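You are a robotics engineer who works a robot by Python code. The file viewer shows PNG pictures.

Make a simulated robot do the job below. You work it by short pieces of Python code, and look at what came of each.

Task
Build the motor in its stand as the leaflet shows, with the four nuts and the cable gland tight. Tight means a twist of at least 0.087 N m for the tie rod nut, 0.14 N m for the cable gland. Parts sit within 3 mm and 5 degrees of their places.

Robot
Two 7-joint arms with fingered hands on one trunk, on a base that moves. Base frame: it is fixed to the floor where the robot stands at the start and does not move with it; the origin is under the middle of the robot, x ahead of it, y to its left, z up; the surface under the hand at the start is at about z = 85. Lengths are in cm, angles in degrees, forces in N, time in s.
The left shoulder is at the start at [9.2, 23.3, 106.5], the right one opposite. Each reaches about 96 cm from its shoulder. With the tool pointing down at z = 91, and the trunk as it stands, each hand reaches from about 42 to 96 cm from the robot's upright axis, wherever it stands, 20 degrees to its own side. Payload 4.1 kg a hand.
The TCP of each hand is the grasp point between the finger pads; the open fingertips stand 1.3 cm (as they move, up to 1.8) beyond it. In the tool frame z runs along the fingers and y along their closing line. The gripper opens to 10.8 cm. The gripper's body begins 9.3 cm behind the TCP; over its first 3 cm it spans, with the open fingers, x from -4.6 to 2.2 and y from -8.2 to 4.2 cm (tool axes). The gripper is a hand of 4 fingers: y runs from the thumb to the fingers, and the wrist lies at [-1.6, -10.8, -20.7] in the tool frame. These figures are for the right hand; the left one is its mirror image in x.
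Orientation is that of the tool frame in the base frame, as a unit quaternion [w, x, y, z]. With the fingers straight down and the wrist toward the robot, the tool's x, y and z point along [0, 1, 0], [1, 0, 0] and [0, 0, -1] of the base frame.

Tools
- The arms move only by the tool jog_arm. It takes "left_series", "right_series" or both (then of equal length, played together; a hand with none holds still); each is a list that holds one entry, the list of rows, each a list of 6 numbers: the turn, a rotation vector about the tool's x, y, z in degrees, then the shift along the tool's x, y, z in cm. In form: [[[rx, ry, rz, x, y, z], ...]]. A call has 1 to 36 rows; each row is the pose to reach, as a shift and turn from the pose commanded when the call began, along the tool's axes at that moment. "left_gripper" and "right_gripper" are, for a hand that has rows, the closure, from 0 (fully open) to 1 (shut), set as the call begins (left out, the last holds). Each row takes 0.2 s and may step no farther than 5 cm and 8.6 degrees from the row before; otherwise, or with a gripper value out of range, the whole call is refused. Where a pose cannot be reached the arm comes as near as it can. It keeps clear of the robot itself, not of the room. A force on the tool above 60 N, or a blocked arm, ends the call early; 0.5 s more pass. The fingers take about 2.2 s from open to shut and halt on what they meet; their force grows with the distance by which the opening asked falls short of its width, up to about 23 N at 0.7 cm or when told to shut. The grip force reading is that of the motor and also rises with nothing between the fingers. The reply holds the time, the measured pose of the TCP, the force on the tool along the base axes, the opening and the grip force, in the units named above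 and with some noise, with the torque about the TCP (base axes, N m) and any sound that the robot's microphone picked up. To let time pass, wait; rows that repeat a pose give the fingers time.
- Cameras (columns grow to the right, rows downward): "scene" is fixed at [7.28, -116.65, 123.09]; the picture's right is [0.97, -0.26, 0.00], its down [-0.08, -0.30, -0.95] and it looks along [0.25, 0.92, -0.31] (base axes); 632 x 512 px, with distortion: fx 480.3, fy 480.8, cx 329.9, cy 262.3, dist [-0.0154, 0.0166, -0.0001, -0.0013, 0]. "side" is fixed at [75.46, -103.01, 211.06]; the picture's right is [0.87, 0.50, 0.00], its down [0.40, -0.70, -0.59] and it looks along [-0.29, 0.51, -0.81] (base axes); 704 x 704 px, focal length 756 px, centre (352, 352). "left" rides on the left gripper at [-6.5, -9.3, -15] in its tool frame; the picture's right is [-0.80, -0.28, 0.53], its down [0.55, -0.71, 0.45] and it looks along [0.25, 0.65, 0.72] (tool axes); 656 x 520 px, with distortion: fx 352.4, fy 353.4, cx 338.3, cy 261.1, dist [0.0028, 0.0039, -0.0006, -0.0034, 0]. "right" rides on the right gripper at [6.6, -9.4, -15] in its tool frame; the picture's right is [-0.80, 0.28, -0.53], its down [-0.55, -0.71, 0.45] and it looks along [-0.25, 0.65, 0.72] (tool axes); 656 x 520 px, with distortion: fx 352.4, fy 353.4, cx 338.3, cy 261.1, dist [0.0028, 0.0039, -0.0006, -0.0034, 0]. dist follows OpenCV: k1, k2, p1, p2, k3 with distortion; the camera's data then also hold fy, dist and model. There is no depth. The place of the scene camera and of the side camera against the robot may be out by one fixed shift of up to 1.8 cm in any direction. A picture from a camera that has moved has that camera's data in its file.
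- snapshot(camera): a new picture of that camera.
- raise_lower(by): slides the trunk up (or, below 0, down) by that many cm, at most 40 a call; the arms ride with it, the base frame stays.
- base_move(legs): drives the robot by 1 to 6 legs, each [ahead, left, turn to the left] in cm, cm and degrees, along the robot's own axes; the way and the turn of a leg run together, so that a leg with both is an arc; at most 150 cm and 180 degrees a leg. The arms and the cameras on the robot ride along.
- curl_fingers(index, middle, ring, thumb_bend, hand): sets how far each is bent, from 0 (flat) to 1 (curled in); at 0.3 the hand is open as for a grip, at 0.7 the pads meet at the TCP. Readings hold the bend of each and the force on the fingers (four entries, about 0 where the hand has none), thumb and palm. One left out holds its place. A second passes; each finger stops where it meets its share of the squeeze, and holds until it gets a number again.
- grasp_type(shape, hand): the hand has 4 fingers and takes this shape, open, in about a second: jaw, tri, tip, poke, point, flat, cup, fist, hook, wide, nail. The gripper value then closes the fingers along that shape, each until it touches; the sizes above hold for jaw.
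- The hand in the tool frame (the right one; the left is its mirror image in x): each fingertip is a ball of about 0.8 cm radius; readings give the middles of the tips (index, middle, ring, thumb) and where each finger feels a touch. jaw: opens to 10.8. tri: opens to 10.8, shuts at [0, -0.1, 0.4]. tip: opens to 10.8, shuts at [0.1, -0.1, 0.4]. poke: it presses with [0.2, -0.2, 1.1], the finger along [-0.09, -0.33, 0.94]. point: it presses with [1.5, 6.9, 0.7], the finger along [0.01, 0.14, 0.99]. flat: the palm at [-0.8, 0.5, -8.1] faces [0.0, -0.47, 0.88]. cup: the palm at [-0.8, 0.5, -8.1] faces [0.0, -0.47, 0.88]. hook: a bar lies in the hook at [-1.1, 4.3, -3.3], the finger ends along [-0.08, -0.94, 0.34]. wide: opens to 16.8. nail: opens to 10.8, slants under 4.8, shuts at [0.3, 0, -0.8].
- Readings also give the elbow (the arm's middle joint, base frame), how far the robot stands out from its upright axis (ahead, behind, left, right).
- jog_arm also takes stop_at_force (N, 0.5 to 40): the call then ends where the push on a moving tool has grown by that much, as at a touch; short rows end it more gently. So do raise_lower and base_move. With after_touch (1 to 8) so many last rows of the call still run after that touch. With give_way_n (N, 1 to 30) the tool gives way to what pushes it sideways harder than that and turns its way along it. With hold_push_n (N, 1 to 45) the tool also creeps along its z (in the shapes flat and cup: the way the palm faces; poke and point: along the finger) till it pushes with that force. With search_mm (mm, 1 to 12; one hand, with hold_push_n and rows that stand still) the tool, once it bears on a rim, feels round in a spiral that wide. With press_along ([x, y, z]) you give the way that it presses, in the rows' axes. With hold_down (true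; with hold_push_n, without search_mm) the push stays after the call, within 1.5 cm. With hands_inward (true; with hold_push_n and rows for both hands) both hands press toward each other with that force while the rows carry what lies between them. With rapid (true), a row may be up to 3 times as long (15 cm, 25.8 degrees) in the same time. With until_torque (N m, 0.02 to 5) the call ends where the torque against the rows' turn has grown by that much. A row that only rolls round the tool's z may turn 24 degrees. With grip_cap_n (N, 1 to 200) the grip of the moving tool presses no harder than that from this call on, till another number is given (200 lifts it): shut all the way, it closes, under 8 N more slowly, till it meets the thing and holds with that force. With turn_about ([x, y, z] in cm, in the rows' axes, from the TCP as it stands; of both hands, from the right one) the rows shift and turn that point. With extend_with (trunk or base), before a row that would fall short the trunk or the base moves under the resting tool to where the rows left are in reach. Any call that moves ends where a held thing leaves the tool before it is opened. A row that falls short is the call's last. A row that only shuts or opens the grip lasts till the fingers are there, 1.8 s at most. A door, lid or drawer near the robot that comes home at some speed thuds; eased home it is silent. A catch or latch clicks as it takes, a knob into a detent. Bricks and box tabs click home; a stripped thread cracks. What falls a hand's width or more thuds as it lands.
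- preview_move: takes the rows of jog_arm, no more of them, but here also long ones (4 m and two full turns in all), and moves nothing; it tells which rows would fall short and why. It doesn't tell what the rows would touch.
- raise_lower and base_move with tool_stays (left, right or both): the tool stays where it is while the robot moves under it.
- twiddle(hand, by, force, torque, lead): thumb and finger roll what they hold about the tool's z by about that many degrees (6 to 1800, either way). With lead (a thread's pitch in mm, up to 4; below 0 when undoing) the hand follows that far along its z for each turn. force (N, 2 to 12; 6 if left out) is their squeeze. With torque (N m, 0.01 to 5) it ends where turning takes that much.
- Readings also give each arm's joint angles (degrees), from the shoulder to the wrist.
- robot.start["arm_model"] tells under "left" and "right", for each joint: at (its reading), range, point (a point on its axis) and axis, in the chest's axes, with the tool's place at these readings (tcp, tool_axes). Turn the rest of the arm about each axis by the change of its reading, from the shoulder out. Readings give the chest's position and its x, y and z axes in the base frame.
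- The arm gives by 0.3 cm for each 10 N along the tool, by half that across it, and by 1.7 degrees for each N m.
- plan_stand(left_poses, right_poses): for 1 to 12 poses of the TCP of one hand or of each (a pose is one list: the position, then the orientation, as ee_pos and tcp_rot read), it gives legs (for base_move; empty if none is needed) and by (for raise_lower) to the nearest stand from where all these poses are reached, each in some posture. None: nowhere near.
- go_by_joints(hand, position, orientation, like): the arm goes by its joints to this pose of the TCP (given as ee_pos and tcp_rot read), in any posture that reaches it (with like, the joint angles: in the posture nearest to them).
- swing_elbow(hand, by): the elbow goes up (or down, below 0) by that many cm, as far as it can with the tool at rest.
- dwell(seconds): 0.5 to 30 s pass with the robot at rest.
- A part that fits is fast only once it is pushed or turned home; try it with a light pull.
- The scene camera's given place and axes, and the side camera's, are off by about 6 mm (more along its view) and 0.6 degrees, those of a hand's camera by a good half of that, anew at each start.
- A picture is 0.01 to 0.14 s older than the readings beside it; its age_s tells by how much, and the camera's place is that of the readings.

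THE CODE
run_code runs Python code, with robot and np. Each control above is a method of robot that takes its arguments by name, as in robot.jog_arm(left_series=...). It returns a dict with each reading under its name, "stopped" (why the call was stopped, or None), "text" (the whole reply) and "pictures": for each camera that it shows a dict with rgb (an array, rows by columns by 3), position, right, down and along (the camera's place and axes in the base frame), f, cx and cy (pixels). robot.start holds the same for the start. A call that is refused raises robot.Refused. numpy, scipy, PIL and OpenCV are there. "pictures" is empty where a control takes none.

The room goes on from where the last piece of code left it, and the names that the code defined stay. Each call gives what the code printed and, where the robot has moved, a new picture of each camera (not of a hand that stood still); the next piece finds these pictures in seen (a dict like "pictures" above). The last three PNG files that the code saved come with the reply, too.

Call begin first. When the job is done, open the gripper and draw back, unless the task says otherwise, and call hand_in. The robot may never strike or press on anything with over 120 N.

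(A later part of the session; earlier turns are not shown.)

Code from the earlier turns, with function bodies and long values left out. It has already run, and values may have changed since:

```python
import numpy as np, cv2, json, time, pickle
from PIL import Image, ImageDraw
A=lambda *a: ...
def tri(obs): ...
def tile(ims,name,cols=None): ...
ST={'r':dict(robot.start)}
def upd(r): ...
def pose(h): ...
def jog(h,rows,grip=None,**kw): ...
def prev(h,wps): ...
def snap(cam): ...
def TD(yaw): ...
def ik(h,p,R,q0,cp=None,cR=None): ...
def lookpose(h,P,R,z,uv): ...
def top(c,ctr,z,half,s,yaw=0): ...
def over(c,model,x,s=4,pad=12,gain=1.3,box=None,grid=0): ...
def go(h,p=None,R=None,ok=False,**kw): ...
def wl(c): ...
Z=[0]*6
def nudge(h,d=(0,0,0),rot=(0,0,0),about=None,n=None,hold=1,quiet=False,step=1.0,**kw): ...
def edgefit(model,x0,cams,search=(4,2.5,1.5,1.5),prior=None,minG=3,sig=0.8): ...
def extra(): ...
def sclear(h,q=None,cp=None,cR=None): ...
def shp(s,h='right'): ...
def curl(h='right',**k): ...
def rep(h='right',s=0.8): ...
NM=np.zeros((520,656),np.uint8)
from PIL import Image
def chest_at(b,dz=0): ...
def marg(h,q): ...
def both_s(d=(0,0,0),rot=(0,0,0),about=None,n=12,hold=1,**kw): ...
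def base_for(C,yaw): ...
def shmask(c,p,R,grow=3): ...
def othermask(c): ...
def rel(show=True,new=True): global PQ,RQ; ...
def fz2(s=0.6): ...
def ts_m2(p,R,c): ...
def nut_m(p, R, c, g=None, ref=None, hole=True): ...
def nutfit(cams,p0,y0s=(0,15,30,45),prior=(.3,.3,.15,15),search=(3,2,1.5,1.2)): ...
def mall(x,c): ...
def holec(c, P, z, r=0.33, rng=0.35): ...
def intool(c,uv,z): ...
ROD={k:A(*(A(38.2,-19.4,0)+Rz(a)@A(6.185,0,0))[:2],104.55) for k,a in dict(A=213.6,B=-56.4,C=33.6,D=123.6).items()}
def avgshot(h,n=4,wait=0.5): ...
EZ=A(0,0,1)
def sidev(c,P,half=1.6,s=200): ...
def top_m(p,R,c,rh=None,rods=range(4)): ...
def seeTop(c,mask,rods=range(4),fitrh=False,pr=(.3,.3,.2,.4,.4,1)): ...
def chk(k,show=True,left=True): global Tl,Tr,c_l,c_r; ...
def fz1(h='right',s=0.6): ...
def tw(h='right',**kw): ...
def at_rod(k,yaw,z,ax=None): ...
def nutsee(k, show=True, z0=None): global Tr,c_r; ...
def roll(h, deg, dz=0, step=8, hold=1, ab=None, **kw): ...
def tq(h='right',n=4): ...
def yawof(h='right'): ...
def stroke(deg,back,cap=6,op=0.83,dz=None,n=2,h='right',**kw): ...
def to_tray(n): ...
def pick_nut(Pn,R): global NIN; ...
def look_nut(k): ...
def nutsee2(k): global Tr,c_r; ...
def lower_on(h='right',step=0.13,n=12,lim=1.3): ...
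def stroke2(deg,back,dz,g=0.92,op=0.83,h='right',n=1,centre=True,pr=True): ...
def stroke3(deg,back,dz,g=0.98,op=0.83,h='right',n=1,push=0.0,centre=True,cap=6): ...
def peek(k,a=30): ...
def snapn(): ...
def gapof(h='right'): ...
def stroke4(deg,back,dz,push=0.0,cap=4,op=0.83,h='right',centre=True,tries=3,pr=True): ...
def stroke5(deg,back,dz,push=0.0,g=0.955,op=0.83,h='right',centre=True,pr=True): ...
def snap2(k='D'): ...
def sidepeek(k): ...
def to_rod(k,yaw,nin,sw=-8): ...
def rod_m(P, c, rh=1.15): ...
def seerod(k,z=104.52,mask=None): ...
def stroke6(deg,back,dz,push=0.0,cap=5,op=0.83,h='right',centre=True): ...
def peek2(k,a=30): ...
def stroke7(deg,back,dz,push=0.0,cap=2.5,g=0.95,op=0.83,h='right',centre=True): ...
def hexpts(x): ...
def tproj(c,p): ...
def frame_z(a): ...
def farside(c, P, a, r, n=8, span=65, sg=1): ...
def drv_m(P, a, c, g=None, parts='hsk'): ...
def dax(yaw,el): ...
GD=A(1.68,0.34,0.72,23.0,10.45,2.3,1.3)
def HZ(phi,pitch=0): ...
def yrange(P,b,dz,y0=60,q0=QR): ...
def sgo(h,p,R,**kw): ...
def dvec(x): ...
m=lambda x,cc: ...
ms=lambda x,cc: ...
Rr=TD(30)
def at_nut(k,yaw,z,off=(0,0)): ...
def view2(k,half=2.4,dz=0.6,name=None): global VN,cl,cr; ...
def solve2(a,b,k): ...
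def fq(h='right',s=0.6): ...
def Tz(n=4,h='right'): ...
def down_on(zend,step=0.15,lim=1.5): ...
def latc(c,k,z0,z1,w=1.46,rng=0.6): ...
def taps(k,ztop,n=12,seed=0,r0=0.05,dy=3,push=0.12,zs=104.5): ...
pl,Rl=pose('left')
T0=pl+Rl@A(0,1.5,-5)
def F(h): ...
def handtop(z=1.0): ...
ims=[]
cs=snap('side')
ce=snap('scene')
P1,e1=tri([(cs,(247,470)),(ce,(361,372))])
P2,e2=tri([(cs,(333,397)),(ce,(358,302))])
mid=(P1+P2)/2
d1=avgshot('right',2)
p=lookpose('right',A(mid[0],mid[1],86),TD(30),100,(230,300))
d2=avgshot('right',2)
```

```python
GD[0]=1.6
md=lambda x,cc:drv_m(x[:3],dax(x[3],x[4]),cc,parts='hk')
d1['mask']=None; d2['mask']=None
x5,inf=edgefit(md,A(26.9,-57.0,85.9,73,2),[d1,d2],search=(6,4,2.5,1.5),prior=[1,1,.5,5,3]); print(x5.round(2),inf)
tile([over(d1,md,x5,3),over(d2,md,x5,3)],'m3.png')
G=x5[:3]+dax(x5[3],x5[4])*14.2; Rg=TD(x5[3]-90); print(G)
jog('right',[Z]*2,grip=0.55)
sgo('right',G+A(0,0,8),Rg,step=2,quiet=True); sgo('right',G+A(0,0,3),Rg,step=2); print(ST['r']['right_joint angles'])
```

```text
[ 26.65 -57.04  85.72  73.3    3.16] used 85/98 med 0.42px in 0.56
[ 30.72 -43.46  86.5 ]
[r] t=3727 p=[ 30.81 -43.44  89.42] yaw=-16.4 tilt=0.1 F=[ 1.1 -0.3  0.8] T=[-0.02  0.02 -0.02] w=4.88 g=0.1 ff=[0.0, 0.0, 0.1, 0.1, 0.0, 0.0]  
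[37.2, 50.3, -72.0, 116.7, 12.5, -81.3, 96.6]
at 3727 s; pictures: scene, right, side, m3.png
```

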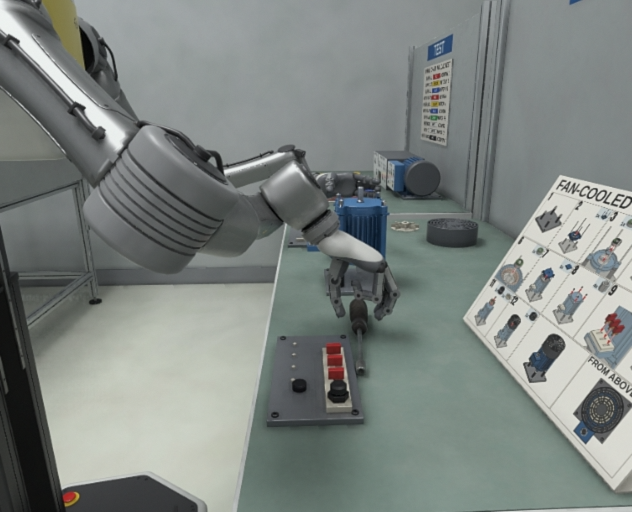

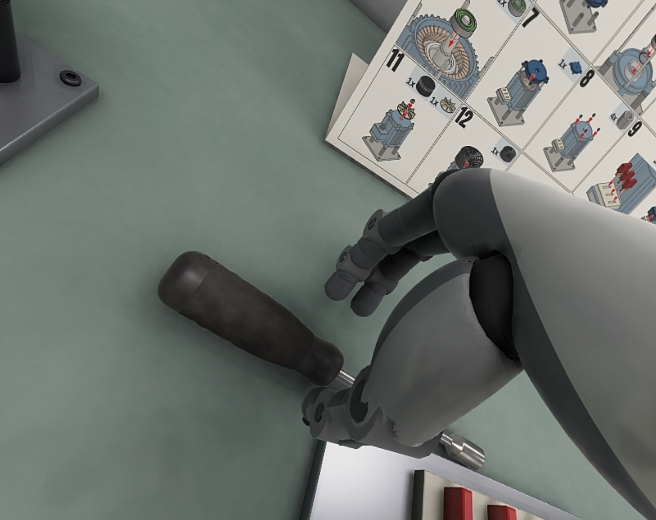

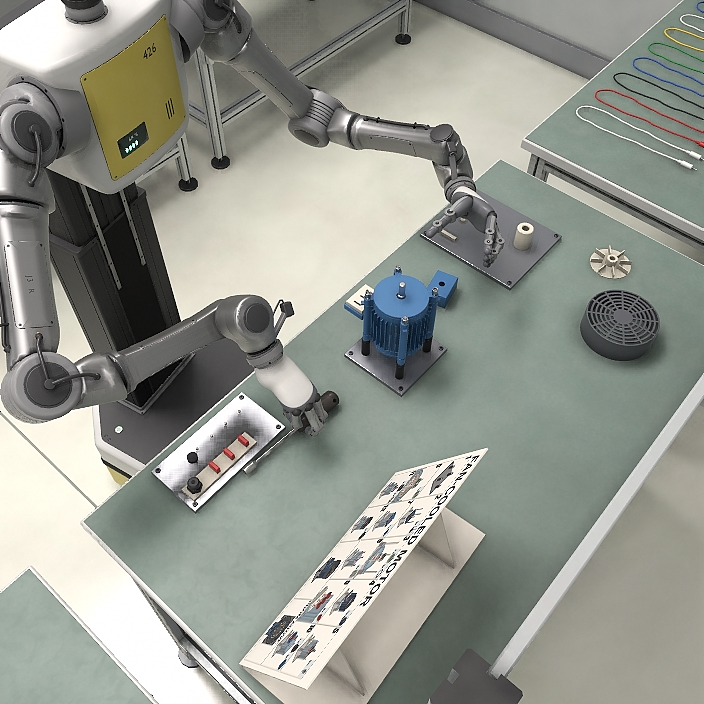

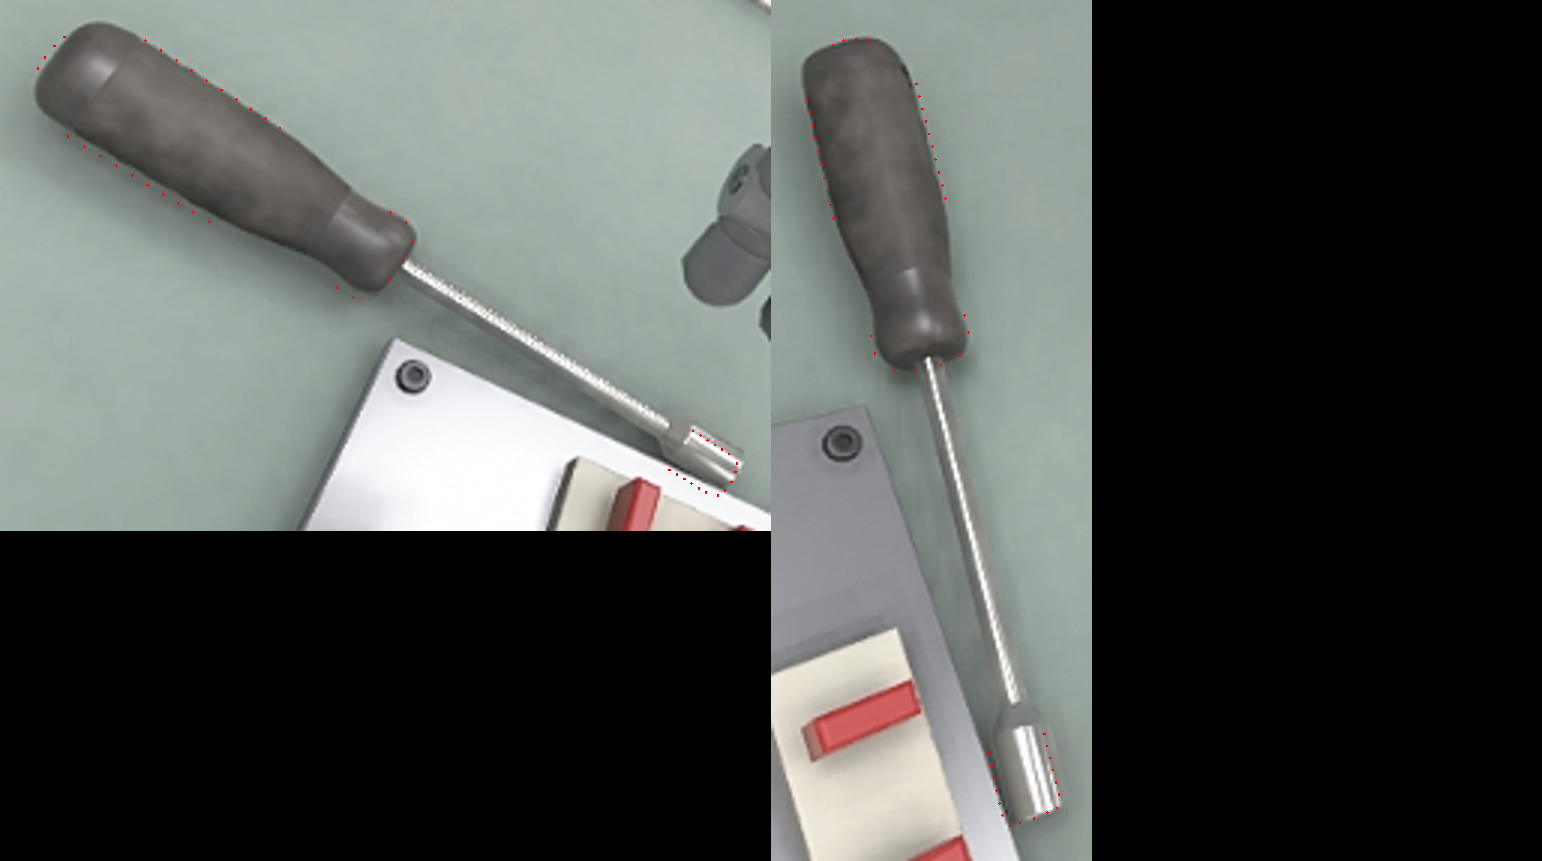

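```python
go('right',A(G[0]+0.1,G[1],87.5),Rg,step=1.0,quiet=True); go('right',A(G[0]+0.1,G[1],86.5),Rg,step=0.3,stop_at_force=4,ok=True); rep('right')
jog('right',[Z]*8,grip=1.0,grip_cap_n=14); rep('right')
nudge('right',(0,0,2.5),step=0.5); rep('right',1.5)
# reach of the left fist round each nut
HP=A(0,0,-5.5)
def fist_at(P,phi,z):
    R=HZ(phi); return A(P[0],P[1],z)-R@HP,R
def prange(P,b,dz,z=120.5,p0=-90):
    cp,cR=chest_at(b,dz); q,e=ik('left',*fist_at(P,p0,z),A(ST['r']['left_joint angles']),cp,cR)
    if e>0.1: return None
    out=[]
    for sg in (-1,1):
        qq=q.copy(); y=p0
        while abs(y-p0)<170:
            q2,e=ik('left',*fist_at(P,y+sg*5,z),qq,cp,cR)
            if e>0.1 or marg('left',q2)<4 or q2[3]<15 or abs(q2[5])<18: break
            qq=q2; y+=sg*5
        out.append((y,int(qq[5]),int(qq[3])))
    return out
for b,dz in (((-26,-22,0),8),((-26,-22,0),-5),((-20,-30,0),0),((-20,-15,0),0),((-20,-40,0),0)):
    print(b,dz,[prange(ROD[k],b,dz,p0=-110) for k in 'AC'])
```

```text
[r] t=3729 p=[ 31.   -43.33  86.44] yaw=-16.9 tilt=0.2 F=[-1.  -0.1  0. ] T=[-0.04  0.01 -0.02] w=4.88 g=0.1 ff=[0.0, 0.0, 0.0, 0.0, 0.1, 0.1]  
  F [0.47, -0.05, -0.15] T [0.   0.   0.01] w 4.88 g 0.0 ff [0.0, 0.0, 0.0, 0.1, 0.0, 0.1] 
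     tips [[0.91, 3.21, 0.43], [-0.83, 3.25, 0.4], [-2.71, -0.77, -5.86], [-0.32, -3.19, 0.34]] touch None
  F [0.01, 0.07, 0.21] T [ 0.05 -0.03 -0.04] w 1.96 g 14.1 ff [7.7, 5.8, 0.0, 0.0, 12.0, 0.0] 
     tips [[0.98, 1.57, 0.52], [-1.0, 1.71, 0.44], [-2.66, -0.47, -7.1], [-0.11, -2.02, 0.24]] touch [[1.08, 1.06, 0.26], [-0.9, 1.18, 0.18], None, [-0.06, -1.48, -0.12]]
[r] t=3736 p=[ 30.8  -43.31  88.84] yaw=-16.5 tilt=0.1 F=[ 0.   0.5 -1.3] T=[ 0.04  0.03 -0.02] w=1.97 g=14.6 ff=[7.3, 6.0, 0.1, 0.0, 11.9, 0.0]  
  F [0.08, 0.14, -1.12] T [ 0.06 -0.03  0.02] w 2.02 g 14.0 ff [7.2, 5.7, 0.0, 0.0, 11.4, 0.0] 
     tips [[1.01, 1.49, 0.42], [-1.0, 1.71, 0.44], [-2.66, -0.47, -7.1], [-0.09, -2.05, 0.17]] touch [[1.02, 1.01, 0.31], [-0.84, 1.17, 0.15], None, [-0.18, -1.48, -0.13]]
(-26, -22, 0) 8 [[(-170, -106, 57), (-65, -35, 114)], [(-150, -104, 33), (-55, -30, 101)]]
(-26, -22, 0) -5 [[(-175, -106, 65), (-55, -51, 119)], [(-155, -104, 47), (-45, -45, 105)]]
(-20, -30, 0) 0 [[(-180, -110, 80), (-50, -46, 131)], [(-160, -110, 62), (-40, -42, 118)]]
(-20, -15, 0) 0 [[(-185, -106, 67), (-75, -47, 123)], [(-170, -110, 48), (-60, -42, 112)]]
(-20, -40, 0) 0 [[(-170, -110, 84), (-75, -46, 139)], [(-150, -109, 64), (-25, -40, 117)]]
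at 3737 s; pictures: scene, right, side
```

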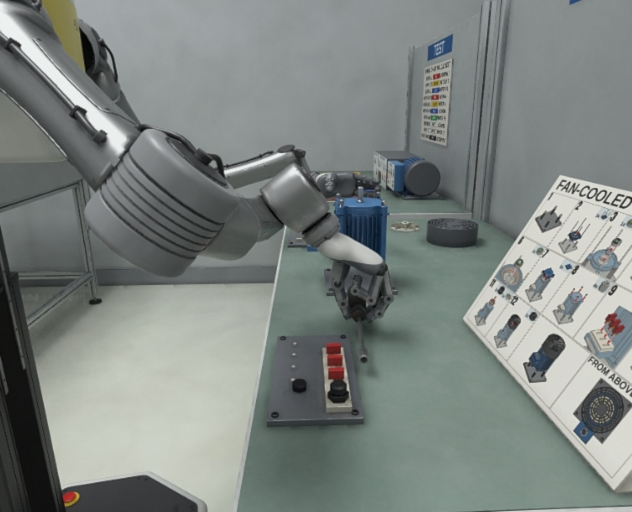

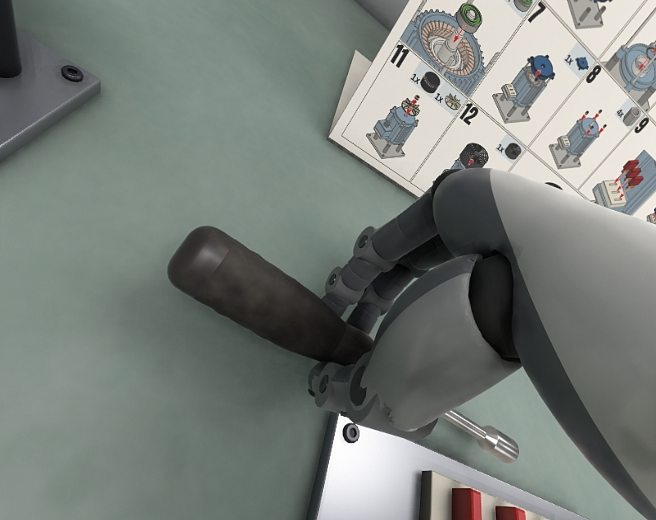

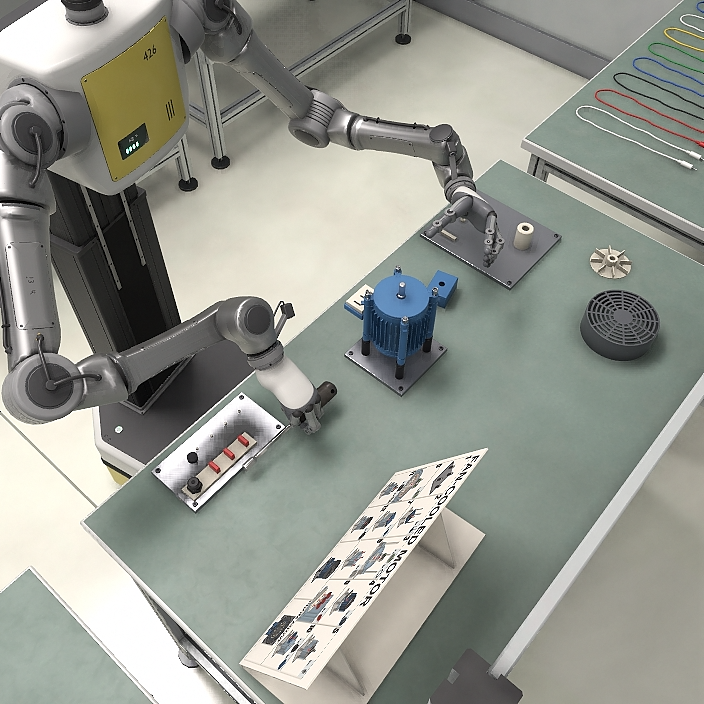

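```python
def HZR(phi,pitch=0):
    z=dax(phi,-pitch); x=A(0,0,1.0); x=x-z*(x@z); x/=np.linalg.norm(x); return np.stack([x,np.cross(z,x),z],1)
sgo('left',A(42,0,121),HZ(-90),step=2,quiet=True)
sgo('right',A(33,-42,106),Rg,step=2,quiet=True)
print(prev('right',[(A(34,-41,112),HZR(85))])[:300])
sgo('right',A(34,-41,112),HZR(85),step=2,astep=4); rep('right'); print(ST['r']['right_joint angles'],ST['r']['right_elbow'])
sgo('left',A(34,-30,120),HZ(-95),step=2); print(sclear('left'),ST['r']['left_joint angles'])
cr=avgshot('right',2); cl=avgshot('left',2)
```

```text
every row is in reach
right fingertips at the last pose, as now bent (base frame): [[35.4, -40.8, 113.0], [35.7, -40.8, 111.2], [32.9, -48.1, 109.3], [32.0, -40.6, 111.9]]
[r] t=3748 p=[ 34.   -41.15 112.03] yaw=-5.0 tilt=89.9 F=[ 0.2 -0.3 -2. ] T=[ 0.03  0.01 -0.01] w=1.95 g=13.9 ff=[5.9, 6.1, 0.1, 0.0, 10.5, 0.0]  
  F [-0.03, 0.02, -1.39] T [ 0.01  0.   -0.01] w 1.95 g 14.0 ff [5.9, 6.1, 0.0, 0.0, 10.5, 0.0] 
     tips [[1.04, 1.44, 0.38], [-0.93, 1.56, 0.35], [-2.66, -0.47, -7.1], [-0.08, -1.91, 0.35]] touch [[1.0, 0.88, 0.31], [-0.88, 1.12, 0.14], None, [-0.16, -1.5, -0.06]]
[19.0, 63.6, -43.4, 116.4, 56.3, 8.1, 91.5] [-7.34, -78.6, 117.13]
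[l] t=3753 p=[ 34.03 -29.88 120.06] yaw=-5.0 tilt=90.4 F=[-0.5 -0.1 -0.6] T=[ 0.01  0.   -0.02] w=10.47 g=0.1 ff=[0.0, 0.0, 0.0, 0.0, 0.1, 0.1]  
{'rotor': 41.0, 'rods': 11.5, 'leaf': 45.0, 'lid': 25.3, 'bench': 28.8} [24.2, 12.3, -25.7, 118.6, 44.7, -41.7, 78.7]
at 3754 s; pictures: scene, right, left, side
```

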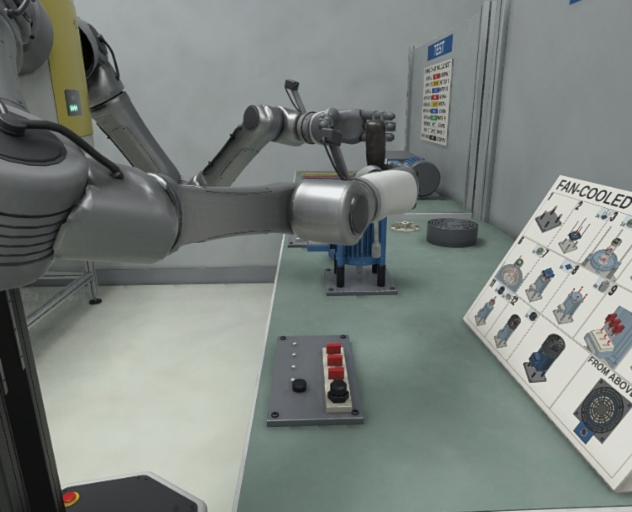

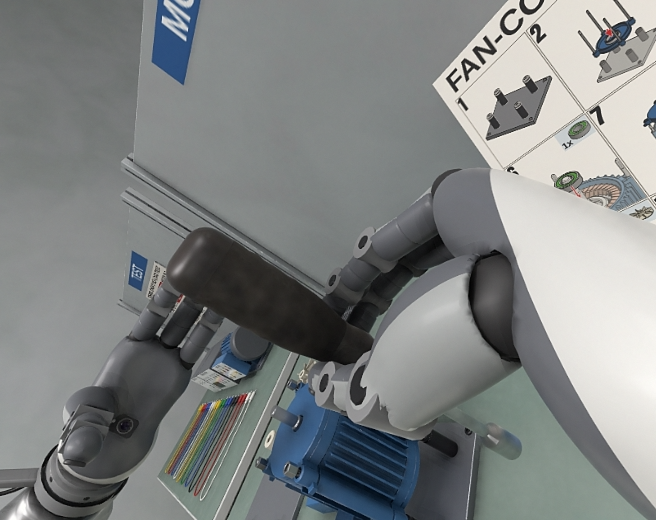

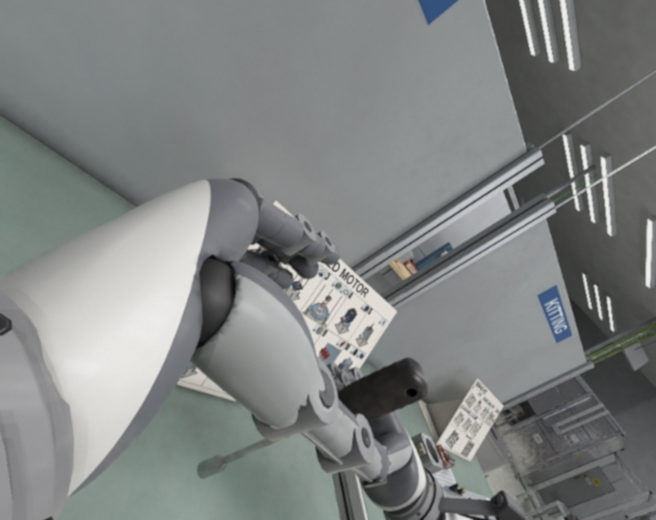

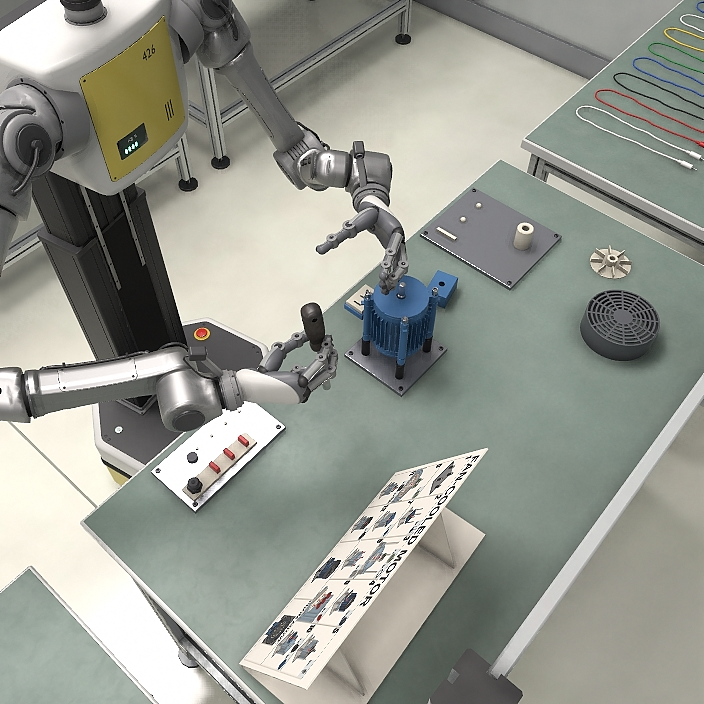

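```python
S1,e1=tri([(cr,(505,444)),(cl,(210,467))]); S2,e2=tri([(cr,(196,257)),(cl,(412,378))]); print(S1.round(2),e1,S2.round(2),e2)
a=(S2-S1)/np.linalg.norm(S2-S1); x0=np.r_[S1-a*1.1,np.degrees(np.arctan(a[:2]/a[2]))]
cr['mask']=NM; cl['mask']=None
x6,inf=edgefit(ms,x0,[cr,cl],search=(4,3,2,1.5),prior=[1,1,1,5,5],minG=2); print(x6.round(2),inf)
tile([over(cr,ms,x6,2.3,pad=20),over(cl,ms,x6,3,pad=20)],'m4.png')
pr_,Rr_=pose('right'); tipR=(x6[:3]-pr_)@Rr_; axR=dvec(x6[3:])@Rr_; print(tipR.round(2),axR.round(3))
```

```text
[ 34.66 -40.56  98.5 ] [0.28 0.19] [ 33.47 -41.9  119.82] [4.02 2.06]
[ 34.83 -40.64  97.35  -3.42  -3.15] used 61/98 med 0.21px in 0.75
[-14.61   0.81   0.67] [ 1.   -0.06 -0.06]
at 3754 s; pictures: m4.png
```

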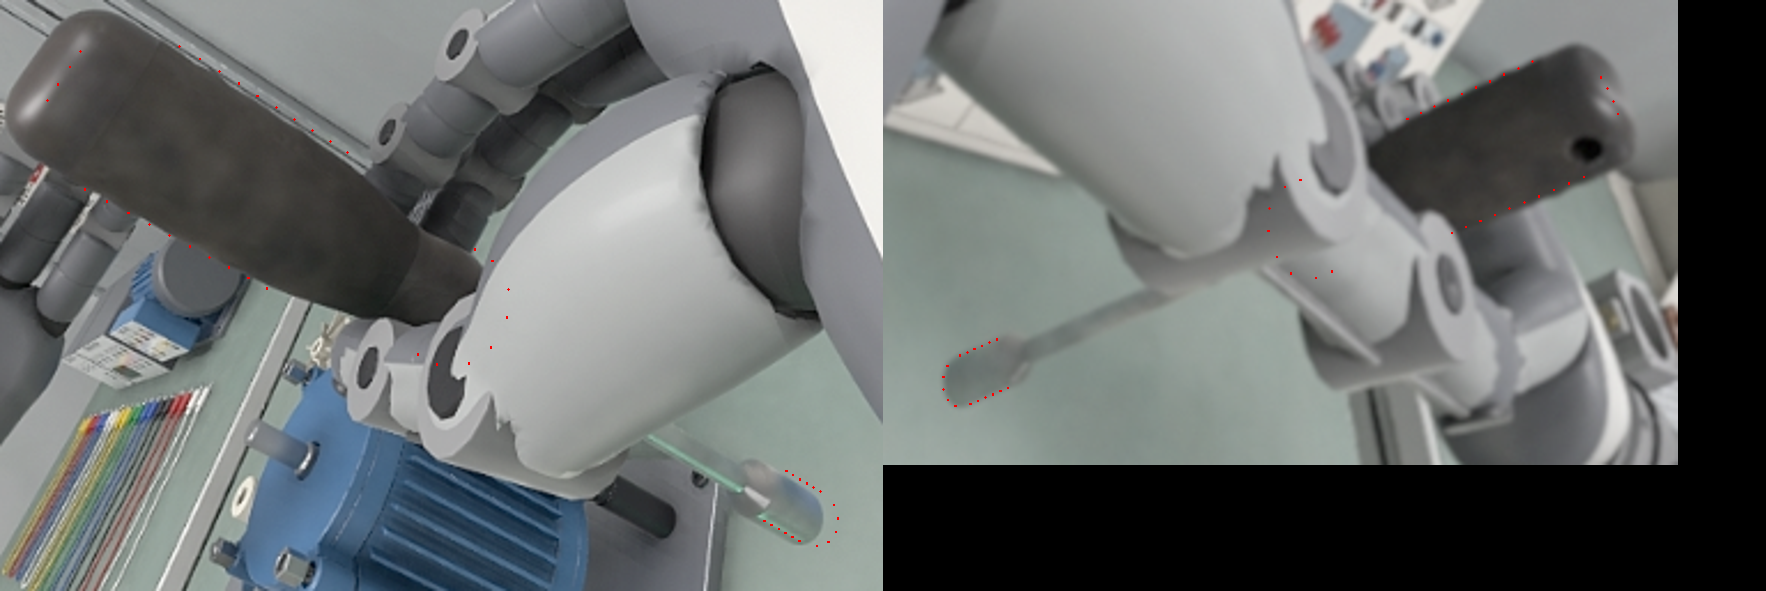

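```python
tipR=tipR+axR*0.4
a=Rr_@axR; w=np.cross(a,EZ); rot=w/np.linalg.norm(w)*np.degrees(np.arccos(a[2]))
nudge('right',(0,0,0),rot,n=5)
pr_,Rr_=pose('right'); tip=pr_+Rr_@tipR; print(tip.round(2))
Rl=HZ(-95); HP=A(0,0.2,-5.3); pl=tip+A(0,0,21.0)-Rl@HP
jog('left',[Z]*3,grip=0.3,grip_cap_n=14)
sgo('left',pl-Rl@A(0,0,9),Rl,step=2,quiet=True); sgo('left',pl,Rl,step=1.0,stop_at_force=3); rep('left'); rep('right')
Image.fromarray(snap('right')['rgb']).save('m5.png')
jog('left',[Z]*9,grip=0.97); rep('left'); rep('right')
```

```text
[r] t=3756 p=[ 33.83 -41.01 112.08] yaw=-5.2 tilt=86.5 F=[ 0.1  0.2 -1.3] T=[0.   0.   0.02] w=1.97 g=13.9 ff=[5.6, 5.9, 0.0, 0.1, 10.3, 0.0]  
[ 33.85 -41.24  97.83]
[l] t=3764 p=[ 33.3  -46.67 118.69] yaw=-5.0 tilt=89.8 F=[ 0.1 -0.8  0.2] T=[ 0.01 -0.01 -0.01] w=7.61 g=0.0 ff=[0.1, 0.0, 0.0, 0.1, 0.1, 0.0]  
  F [0.17, -0.03, 0.07] T [ 0.01  0.   -0.01] w 7.61 g 0.0 ff [0.0, 0.0, 0.0, 0.1, 0.0, 0.0] 
     tips [[-0.87, 4.55, 0.43], [0.97, 4.65, 0.39], [2.78, 4.58, 0.09], [0.4, -4.59, 0.28]] touch None
  F [0.09, 0.03, -1.35] T [ 0.   -0.01  0.  ] w 2.07 g 13.9 ff [5.3, 5.7, 0.0, 0.1, 9.6, 0.0] 
     tips [[0.95, 1.28, 0.42], [-0.84, 1.63, 0.3], [-2.66, -0.47, -7.1], [-0.08, -2.0, 0.19]] touch [[1.12, 0.89, 0.17], [-0.83, 1.01, 0.16], None, [-0.11, -1.43, -0.15]]
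  F [-0.04, 0.23, -0.14] T [-0.01 -0.02  0.  ] w 0.27 g 0.0 ff [0.0, 0.1, 0.0, 0.0, 0.0, 0.1] 
     tips [[-0.88, 0.91, 0.4], [0.99, 0.83, 0.45], [2.66, 0.99, 0.0], [-0.07, -0.99, 0.38]] touch None
  F [0.29, -0.15, -1.1] T [ 0.   -0.02 -0.02] w 2.07 g 14.0 ff [5.1, 5.7, 0.1, 0.0, 9.6, 0.1] 
     tips [[0.95, 1.28, 0.42], [-0.84, 1.63, 0.3], [-2.66, -0.47, -7.1], [-0.08, -2.0, 0.19]] touch [[1.14, 0.87, 0.19], [-0.79, 1.09, 0.15], None, [-0.03, -1.43, -0.19]]
at 3772 s; pictures: scene, right, left, side, m5.png
```

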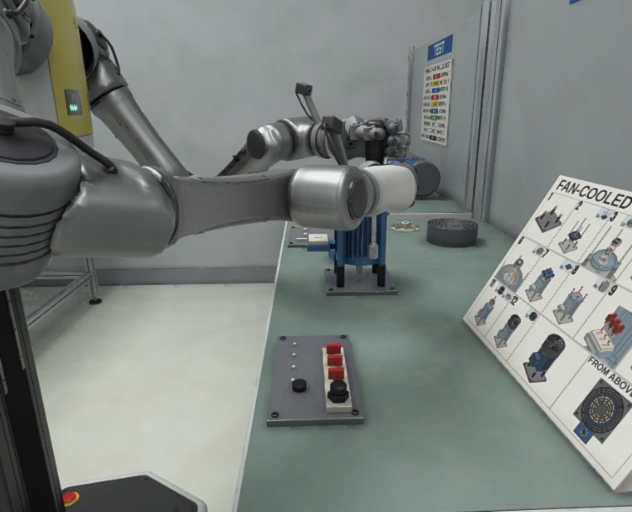

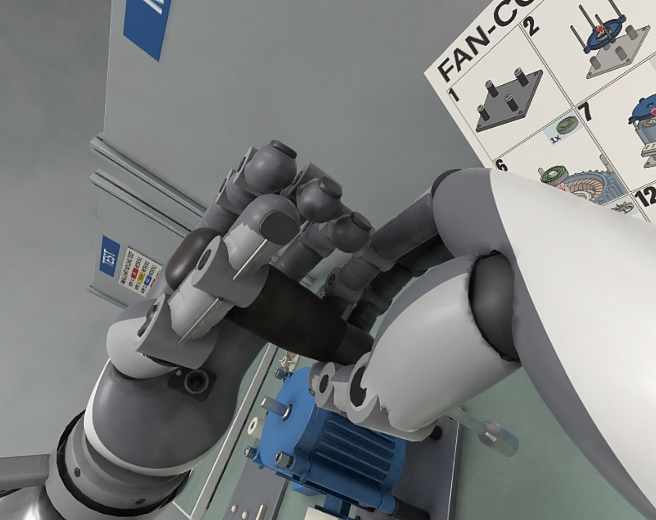

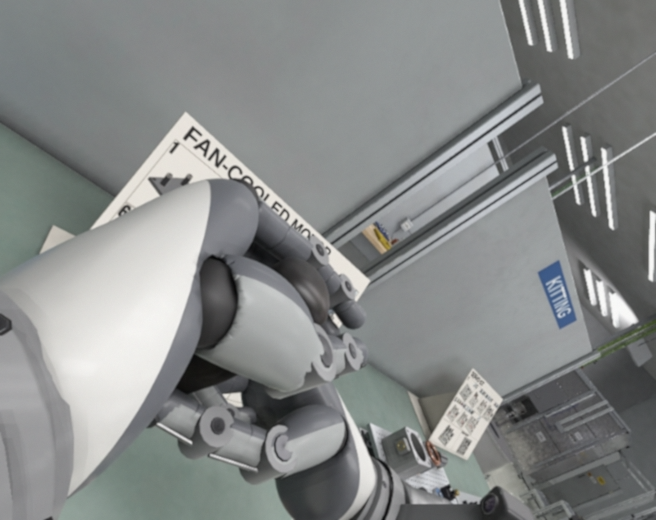

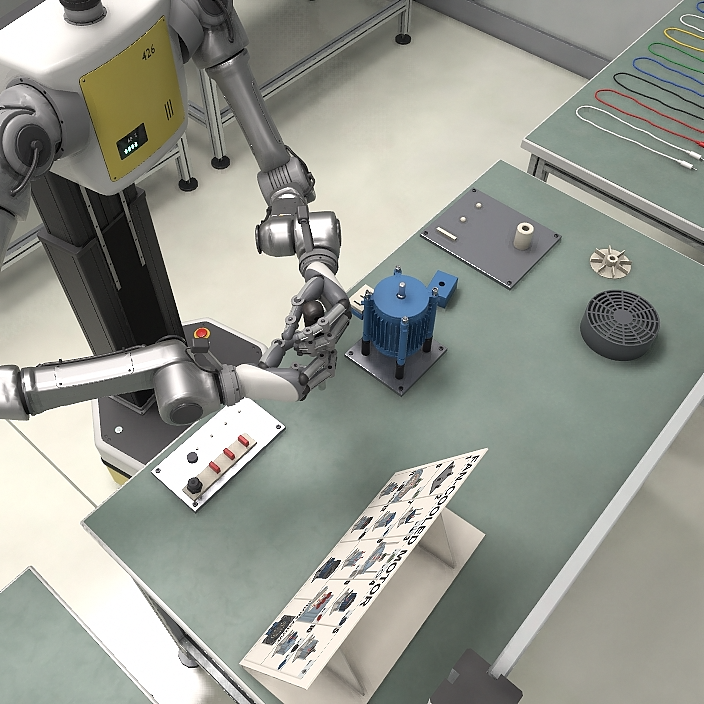

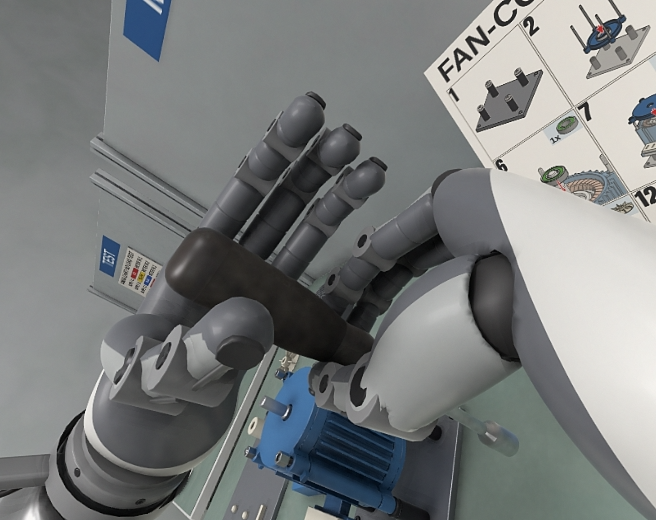

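```python
def lrep(h='left'):
    r=upd(robot.dwell(seconds=0.6)); print(' bend',r[h+'_bend'],'ff',r[h+'_finger forces'],'F',r[h+'_mean force'],'T',r[h+'_torque'],'\n    tips',r[h+'_fingertips'],'\n    touch',r.get(h+'_touch') if (h+'_touch') in r['text'] else None,extra()); return r
lrep()
for b in (0.8,0.88,0.95):
    curl('left',middle=b,ring=b); r=lrep(); print('    right',r['right_finger forces'],r['right_mean force'])
    if max(r['left_finger forces'])>4: break
```

```text
bend [0.69, 0.69, 0.69, 0.69] ff [0.0, 0.0, 0.1, 0.0, 0.0, 0.0] F [-0.23, -0.01, -0.07] T [0.0, 0.02, 0.0] 
    tips [[-0.88, 0.91, 0.4], [0.99, 0.83, 0.45], [2.66, 0.99, 0.0], [-0.07, -0.99, 0.38]] 
    touch None 
 bend [0.69, 0.76, 0.78, 0.7] ff [0.0, 0.0, 0.0, 0.1, 0.0, 0.0] F [-0.58, -0.04, -0.14] T [0.0, 0.01, 0.02] 
    tips [[-0.88, 0.91, 0.4], [1.11, -0.65, -0.77], [2.7, -1.14, -1.59], [-0.11, -1.09, 0.33]] 
    touch None 
    right [5.2, 5.7, 0.0, 0.0, 9.5, 0.0] [0.0, 0.41, -1.12]
 bend [0.69, 0.8, 0.86, 0.7] ff [0.0, 0.1, 0.8, 0.0, 0.0, 0.1] F [-0.26, -0.52, 0.29] T [0.05, 0.01, 0.01] 
    tips [[-0.88, 0.91, 0.4], [1.09, -1.15, -1.45], [2.63, -1.81, -3.59], [-0.08, -1.18, 0.42]] 
    touch [None, None, [2.92, 0.28, -3.74], None] 
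    right [5.6, 5.4, 0.0, 0.0, 9.5, 0.0] [-0.05, 0.29, -1.25]
 bend [0.69, 0.81, 0.88, 0.7] ff [0.1, 0.0, 1.7, 0.1, 0.0, 0.0] F [0.77, -1.5, 0.52] T [-0.06, -0.04, -0.03] 
    tips [[-0.88, 0.91, 0.4], [1.1, -1.38, -1.79], [2.67, -2.2, -4.07], [-0.08, -1.18, 0.42]] 
    touch [None, None, [2.89, 0.12, -4.04], None] 
    right [4.5, 6.2, 0.1, 0.0, 10.9, 0.0] [-1.11, 1.65, -1.67]
at 3778 s; pictures: scene, left, side
```

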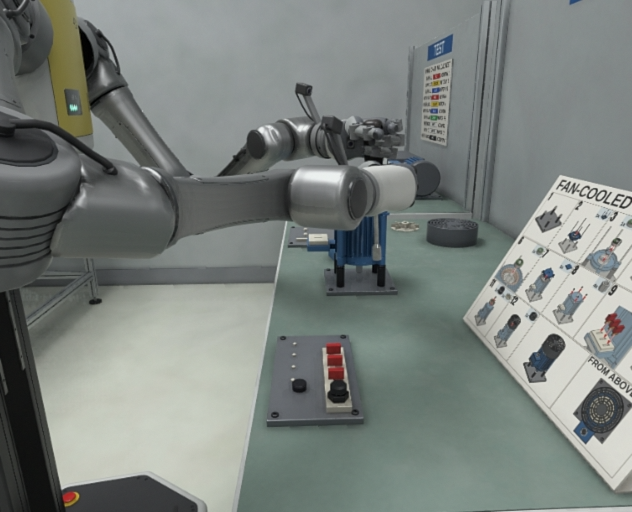

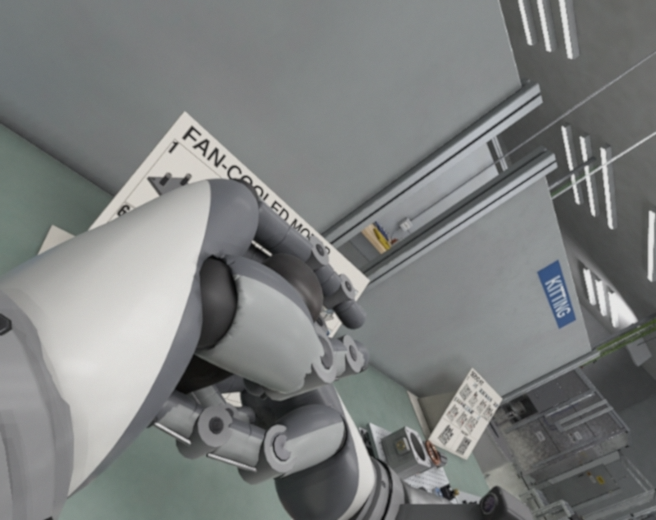

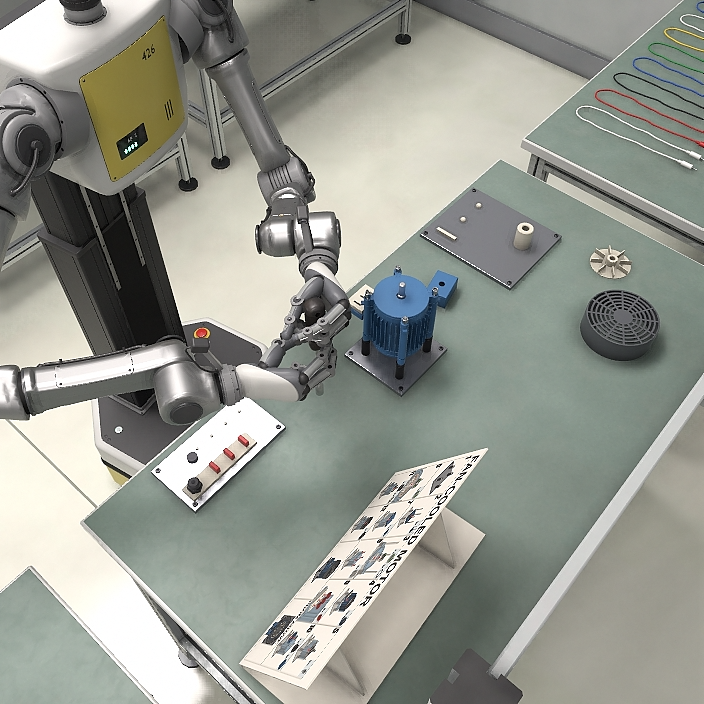

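```python
curl('left',middle=0.75,ring=0.8,thumb_bend=0.45); lrep()
pl,Rl=pose('left'); nudge('left',Rl@A(0,-0.2,0.7),step=0.2,quiet=True); lrep()
for b in (0.82,0.9,0.96,1.0):
    curl('left',index=b,middle=b,ring=b); r=lrep(); print('    right',r['right_finger forces'],r['right_mean force'])
    if max(r['left_finger forces'])>4 or np.linalg.norm(r['right_mean force'][:2])>2.5: break
Image.fromarray(snap('right')['rgb']).save('m6.png')
```

```text
bend [0.69, 0.75, 0.8, 0.53] ff [0.0, 0.1, 0.1, 0.0, 0.0, 0.1] F [-0.33, -0.11, -0.05] T [-0.01, -0.01, -0.01] 
    tips [[-0.88, 0.91, 0.4], [1.09, -0.3, -0.58], [2.72, -1.42, -2.17], [0.55, -4.26, 0.31]] 
    touch None 
 bend [0.69, 0.75, 0.8, 0.51] ff [0.1, 0.0, 0.1, 0.1, 0.0, 0.0] F [0.03, -0.04, 0.2] T [0.0, -0.02, -0.01] 
    tips [[-0.88, 0.91, 0.4], [1.09, -0.3, -0.58], [2.72, -1.42, -2.17], [0.5, -4.38, 0.33]] 
    touch None 
 bend [0.77, 0.82, 0.82, 0.41] ff [0.0, 0.1, 0.0, 0.0, 0.0, 0.0] F [-0.19, -0.02, -0.04] T [0.01, -0.02, 0.03] 
    tips [[-0.65, -0.88, -0.8], [1.09, -1.19, -2.23], [2.72, -1.5, -2.72], [0.54, -4.17, 0.32]] 
    touch None 
    right [4.9, 6.3, 0.1, 0.1, 10.1, 0.0] [0.07, 0.08, -0.82]
 bend [0.83, 0.9, 0.9, 0.15] ff [0.0, 0.0, 0.9, 0.0, 0.0, 0.1] F [-0.45, -0.21, -0.05] T [0.01, 0.05, 0.07] 
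    tips [[-0.42, -1.67, -2.02], [1.08, -1.55, -4.1], [2.6, -1.78, -4.69], [0.78, -6.11, 0.12]] 
    touch [None, None, [2.65, -1.24, -5.19], None] 
    right [5.5, 6.0, 0.0, 0.0, 9.9, 0.1] [-0.02, 0.02, -0.92]
 bend [0.89, 0.94, 0.93, 0.15] ff [0.1, 4.5, 2.1, 0.1, 0.0, 1.2] F [-0.91, -2.09, 0.73] T [0.0, -0.01, 0.07] 
    tips [[-0.32, -1.78, -3.96], [0.99, -1.38, -5.14], [2.76, -2.0, -5.3], [0.78, -6.11, 0.12]] 
    touch [None, [1.14, -0.93, -5.73], [3.16, 1.94, -6.77], None] 
    right [6.8, 5.7, 0.0, 0.0, 10.7, 0.0] [1.38, 1.57, -1.96]
at 3788 s; pictures: scene, left, side, m6.png
```

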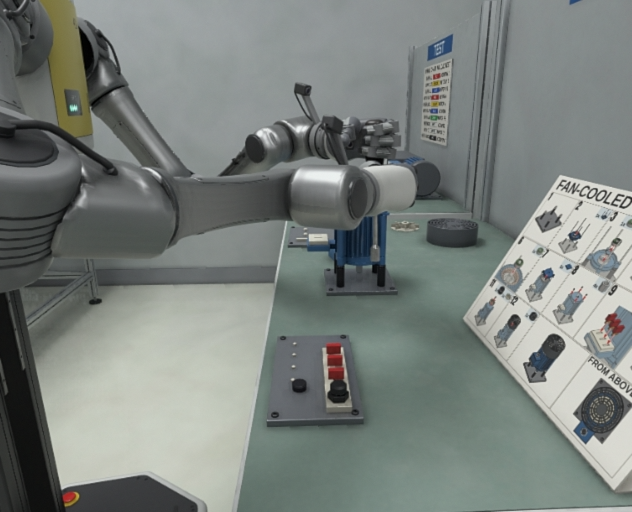

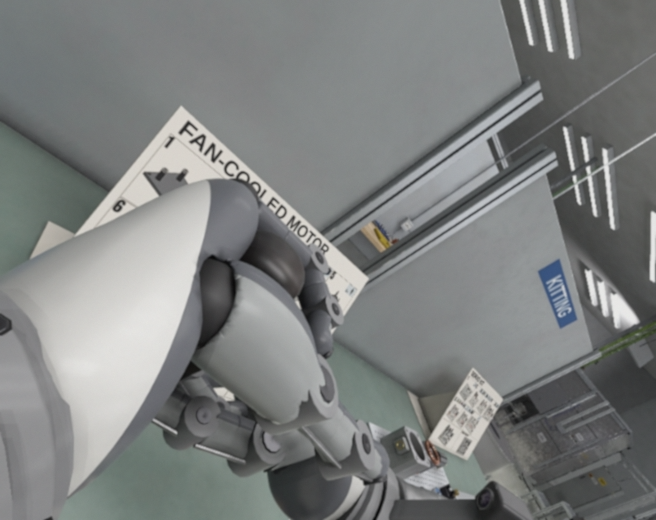

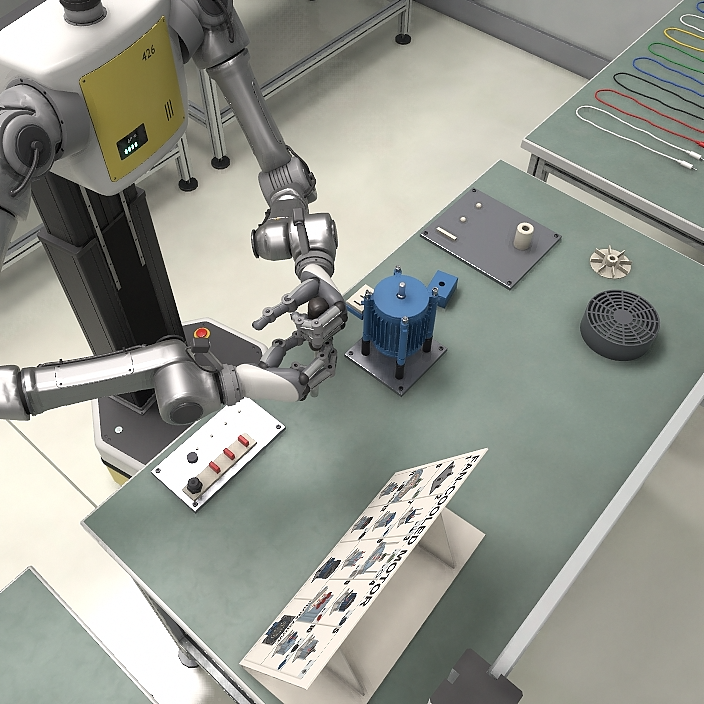

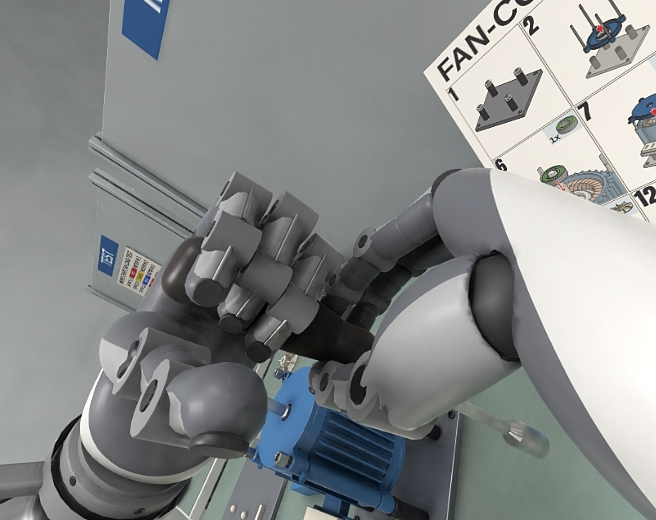

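```python
curl('left',index=1.0,middle=1.0,ring=1.0); r=lrep(); print('    right',r['right_finger forces'],r['right_mean force'])
jog('left',[Z]*3,grip_cap_n=200); r=lrep(); print(r['left_shape'],r['left_grip_force'])
curl('left',index=1.0,middle=1.0,ring=1.0); r=lrep(); print('    right',r['right_finger forces'],r['right_mean force'])
nudge('right',(0,0,-0.2),n=2,quiet=True); r=lrep(); print('    right',r['right_finger forces'],r['right_mean force'])
nudge('right',(0,0,0.2),n=2,quiet=True); r=lrep(); print('    right',r['right_finger forces'],r['right_mean force'])
```

```text
bend [0.92, 0.96, 0.94, 0.15] ff [0.1, 5.5, 3.3, 0.0, 0.0, 3.1] F [0.21, -1.68, 0.09] T [-0.07, -0.06, -0.02] 
    tips [[-0.35, -1.85, -4.64], [0.93, -1.5, -5.39], [2.5, -1.99, -5.59], [0.78, -6.11, 0.12]] 
    touch [None, [0.99, -1.17, -5.77], [3.17, 1.76, -6.87], None] 
    right [5.9, 5.7, 0.1, 0.0, 10.9, 0.0] [-0.13, 2.0, -0.39]
 bend [0.95, 0.96, 0.94, 0.15] ff [0.0, 6.1, 3.4, 0.1, 0.0, 3.5] F [0.07, -1.77, -0.15] T [-0.09, -0.03, 0.01] 
    tips [[-0.51, -1.3, -5.41], [0.93, -1.5, -5.39], [2.5, -1.99, -5.59], [0.62, -5.66, 0.24]] 
    touch [None, [0.89, -1.22, -5.88], [3.17, 1.85, -6.78], None] 
fingers 6.4
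 bend [0.98, 0.96, 0.95, 0.16] ff [6.2, 7.2, 8.3, 0.0, 0.0, 9.5] F [-0.75, -2.34, 0.32] T [-0.08, 0.0, 0.08] 
    tips [[-0.55, -1.01, -5.77], [1.13, -1.41, -5.51], [2.54, -1.89, -5.83], [0.7, -5.67, 0.13]] 
    touch [[-0.37, -0.72, -6.31], [1.1, -1.02, -5.92], [3.27, 1.94, -6.75], None] 
    right [5.8, 5.1, 0.0, 0.0, 10.8, 0.0] [0.27, 2.58, -0.95]
 bend [0.98, 0.96, 0.95, 0.16] ff [8.3, 6.8, 9.2, 0.0, 0.1, 11.6] F [0.51, -2.98, -0.36] T [-0.21, -0.05, 0.05] 
    tips [[-0.64, -0.89, -5.83], [1.13, -1.41, -5.51], [2.54, -1.89, -5.83], [0.75, -5.6, 0.12]] 
    touch [[-0.45, -0.66, -6.33], [1.24, -1.08, -5.86], [3.18, 1.93, -6.79], None] 
    right [6.3, 4.3, 0.0, 0.0, 10.4, 0.0] [-0.29, 2.77, 0.81]
 bend [0.98, 0.96, 0.95, 0.16] ff [8.4, 7.1, 9.1, 0.1, 0.0, 12.2] F [-0.24, -2.27, 0.8] T [-0.02, -0.08, 0.06] 
    tips [[-0.64, -0.89, -5.83], [1.13, -1.41, -5.51], [2.54, -1.89, -5.83], [0.75, -5.6, 0.12]] 
    touch [[-0.51, -0.69, -6.26], [1.2, -1.13, -5.88], [3.15, 1.84, -6.8], None] 
    right [6.3, 4.2, 0.0, 0.1, 10.8, 0.1] [-0.38, 2.78, -1.81]
at 3797 s; pictures: scene, left, side
```

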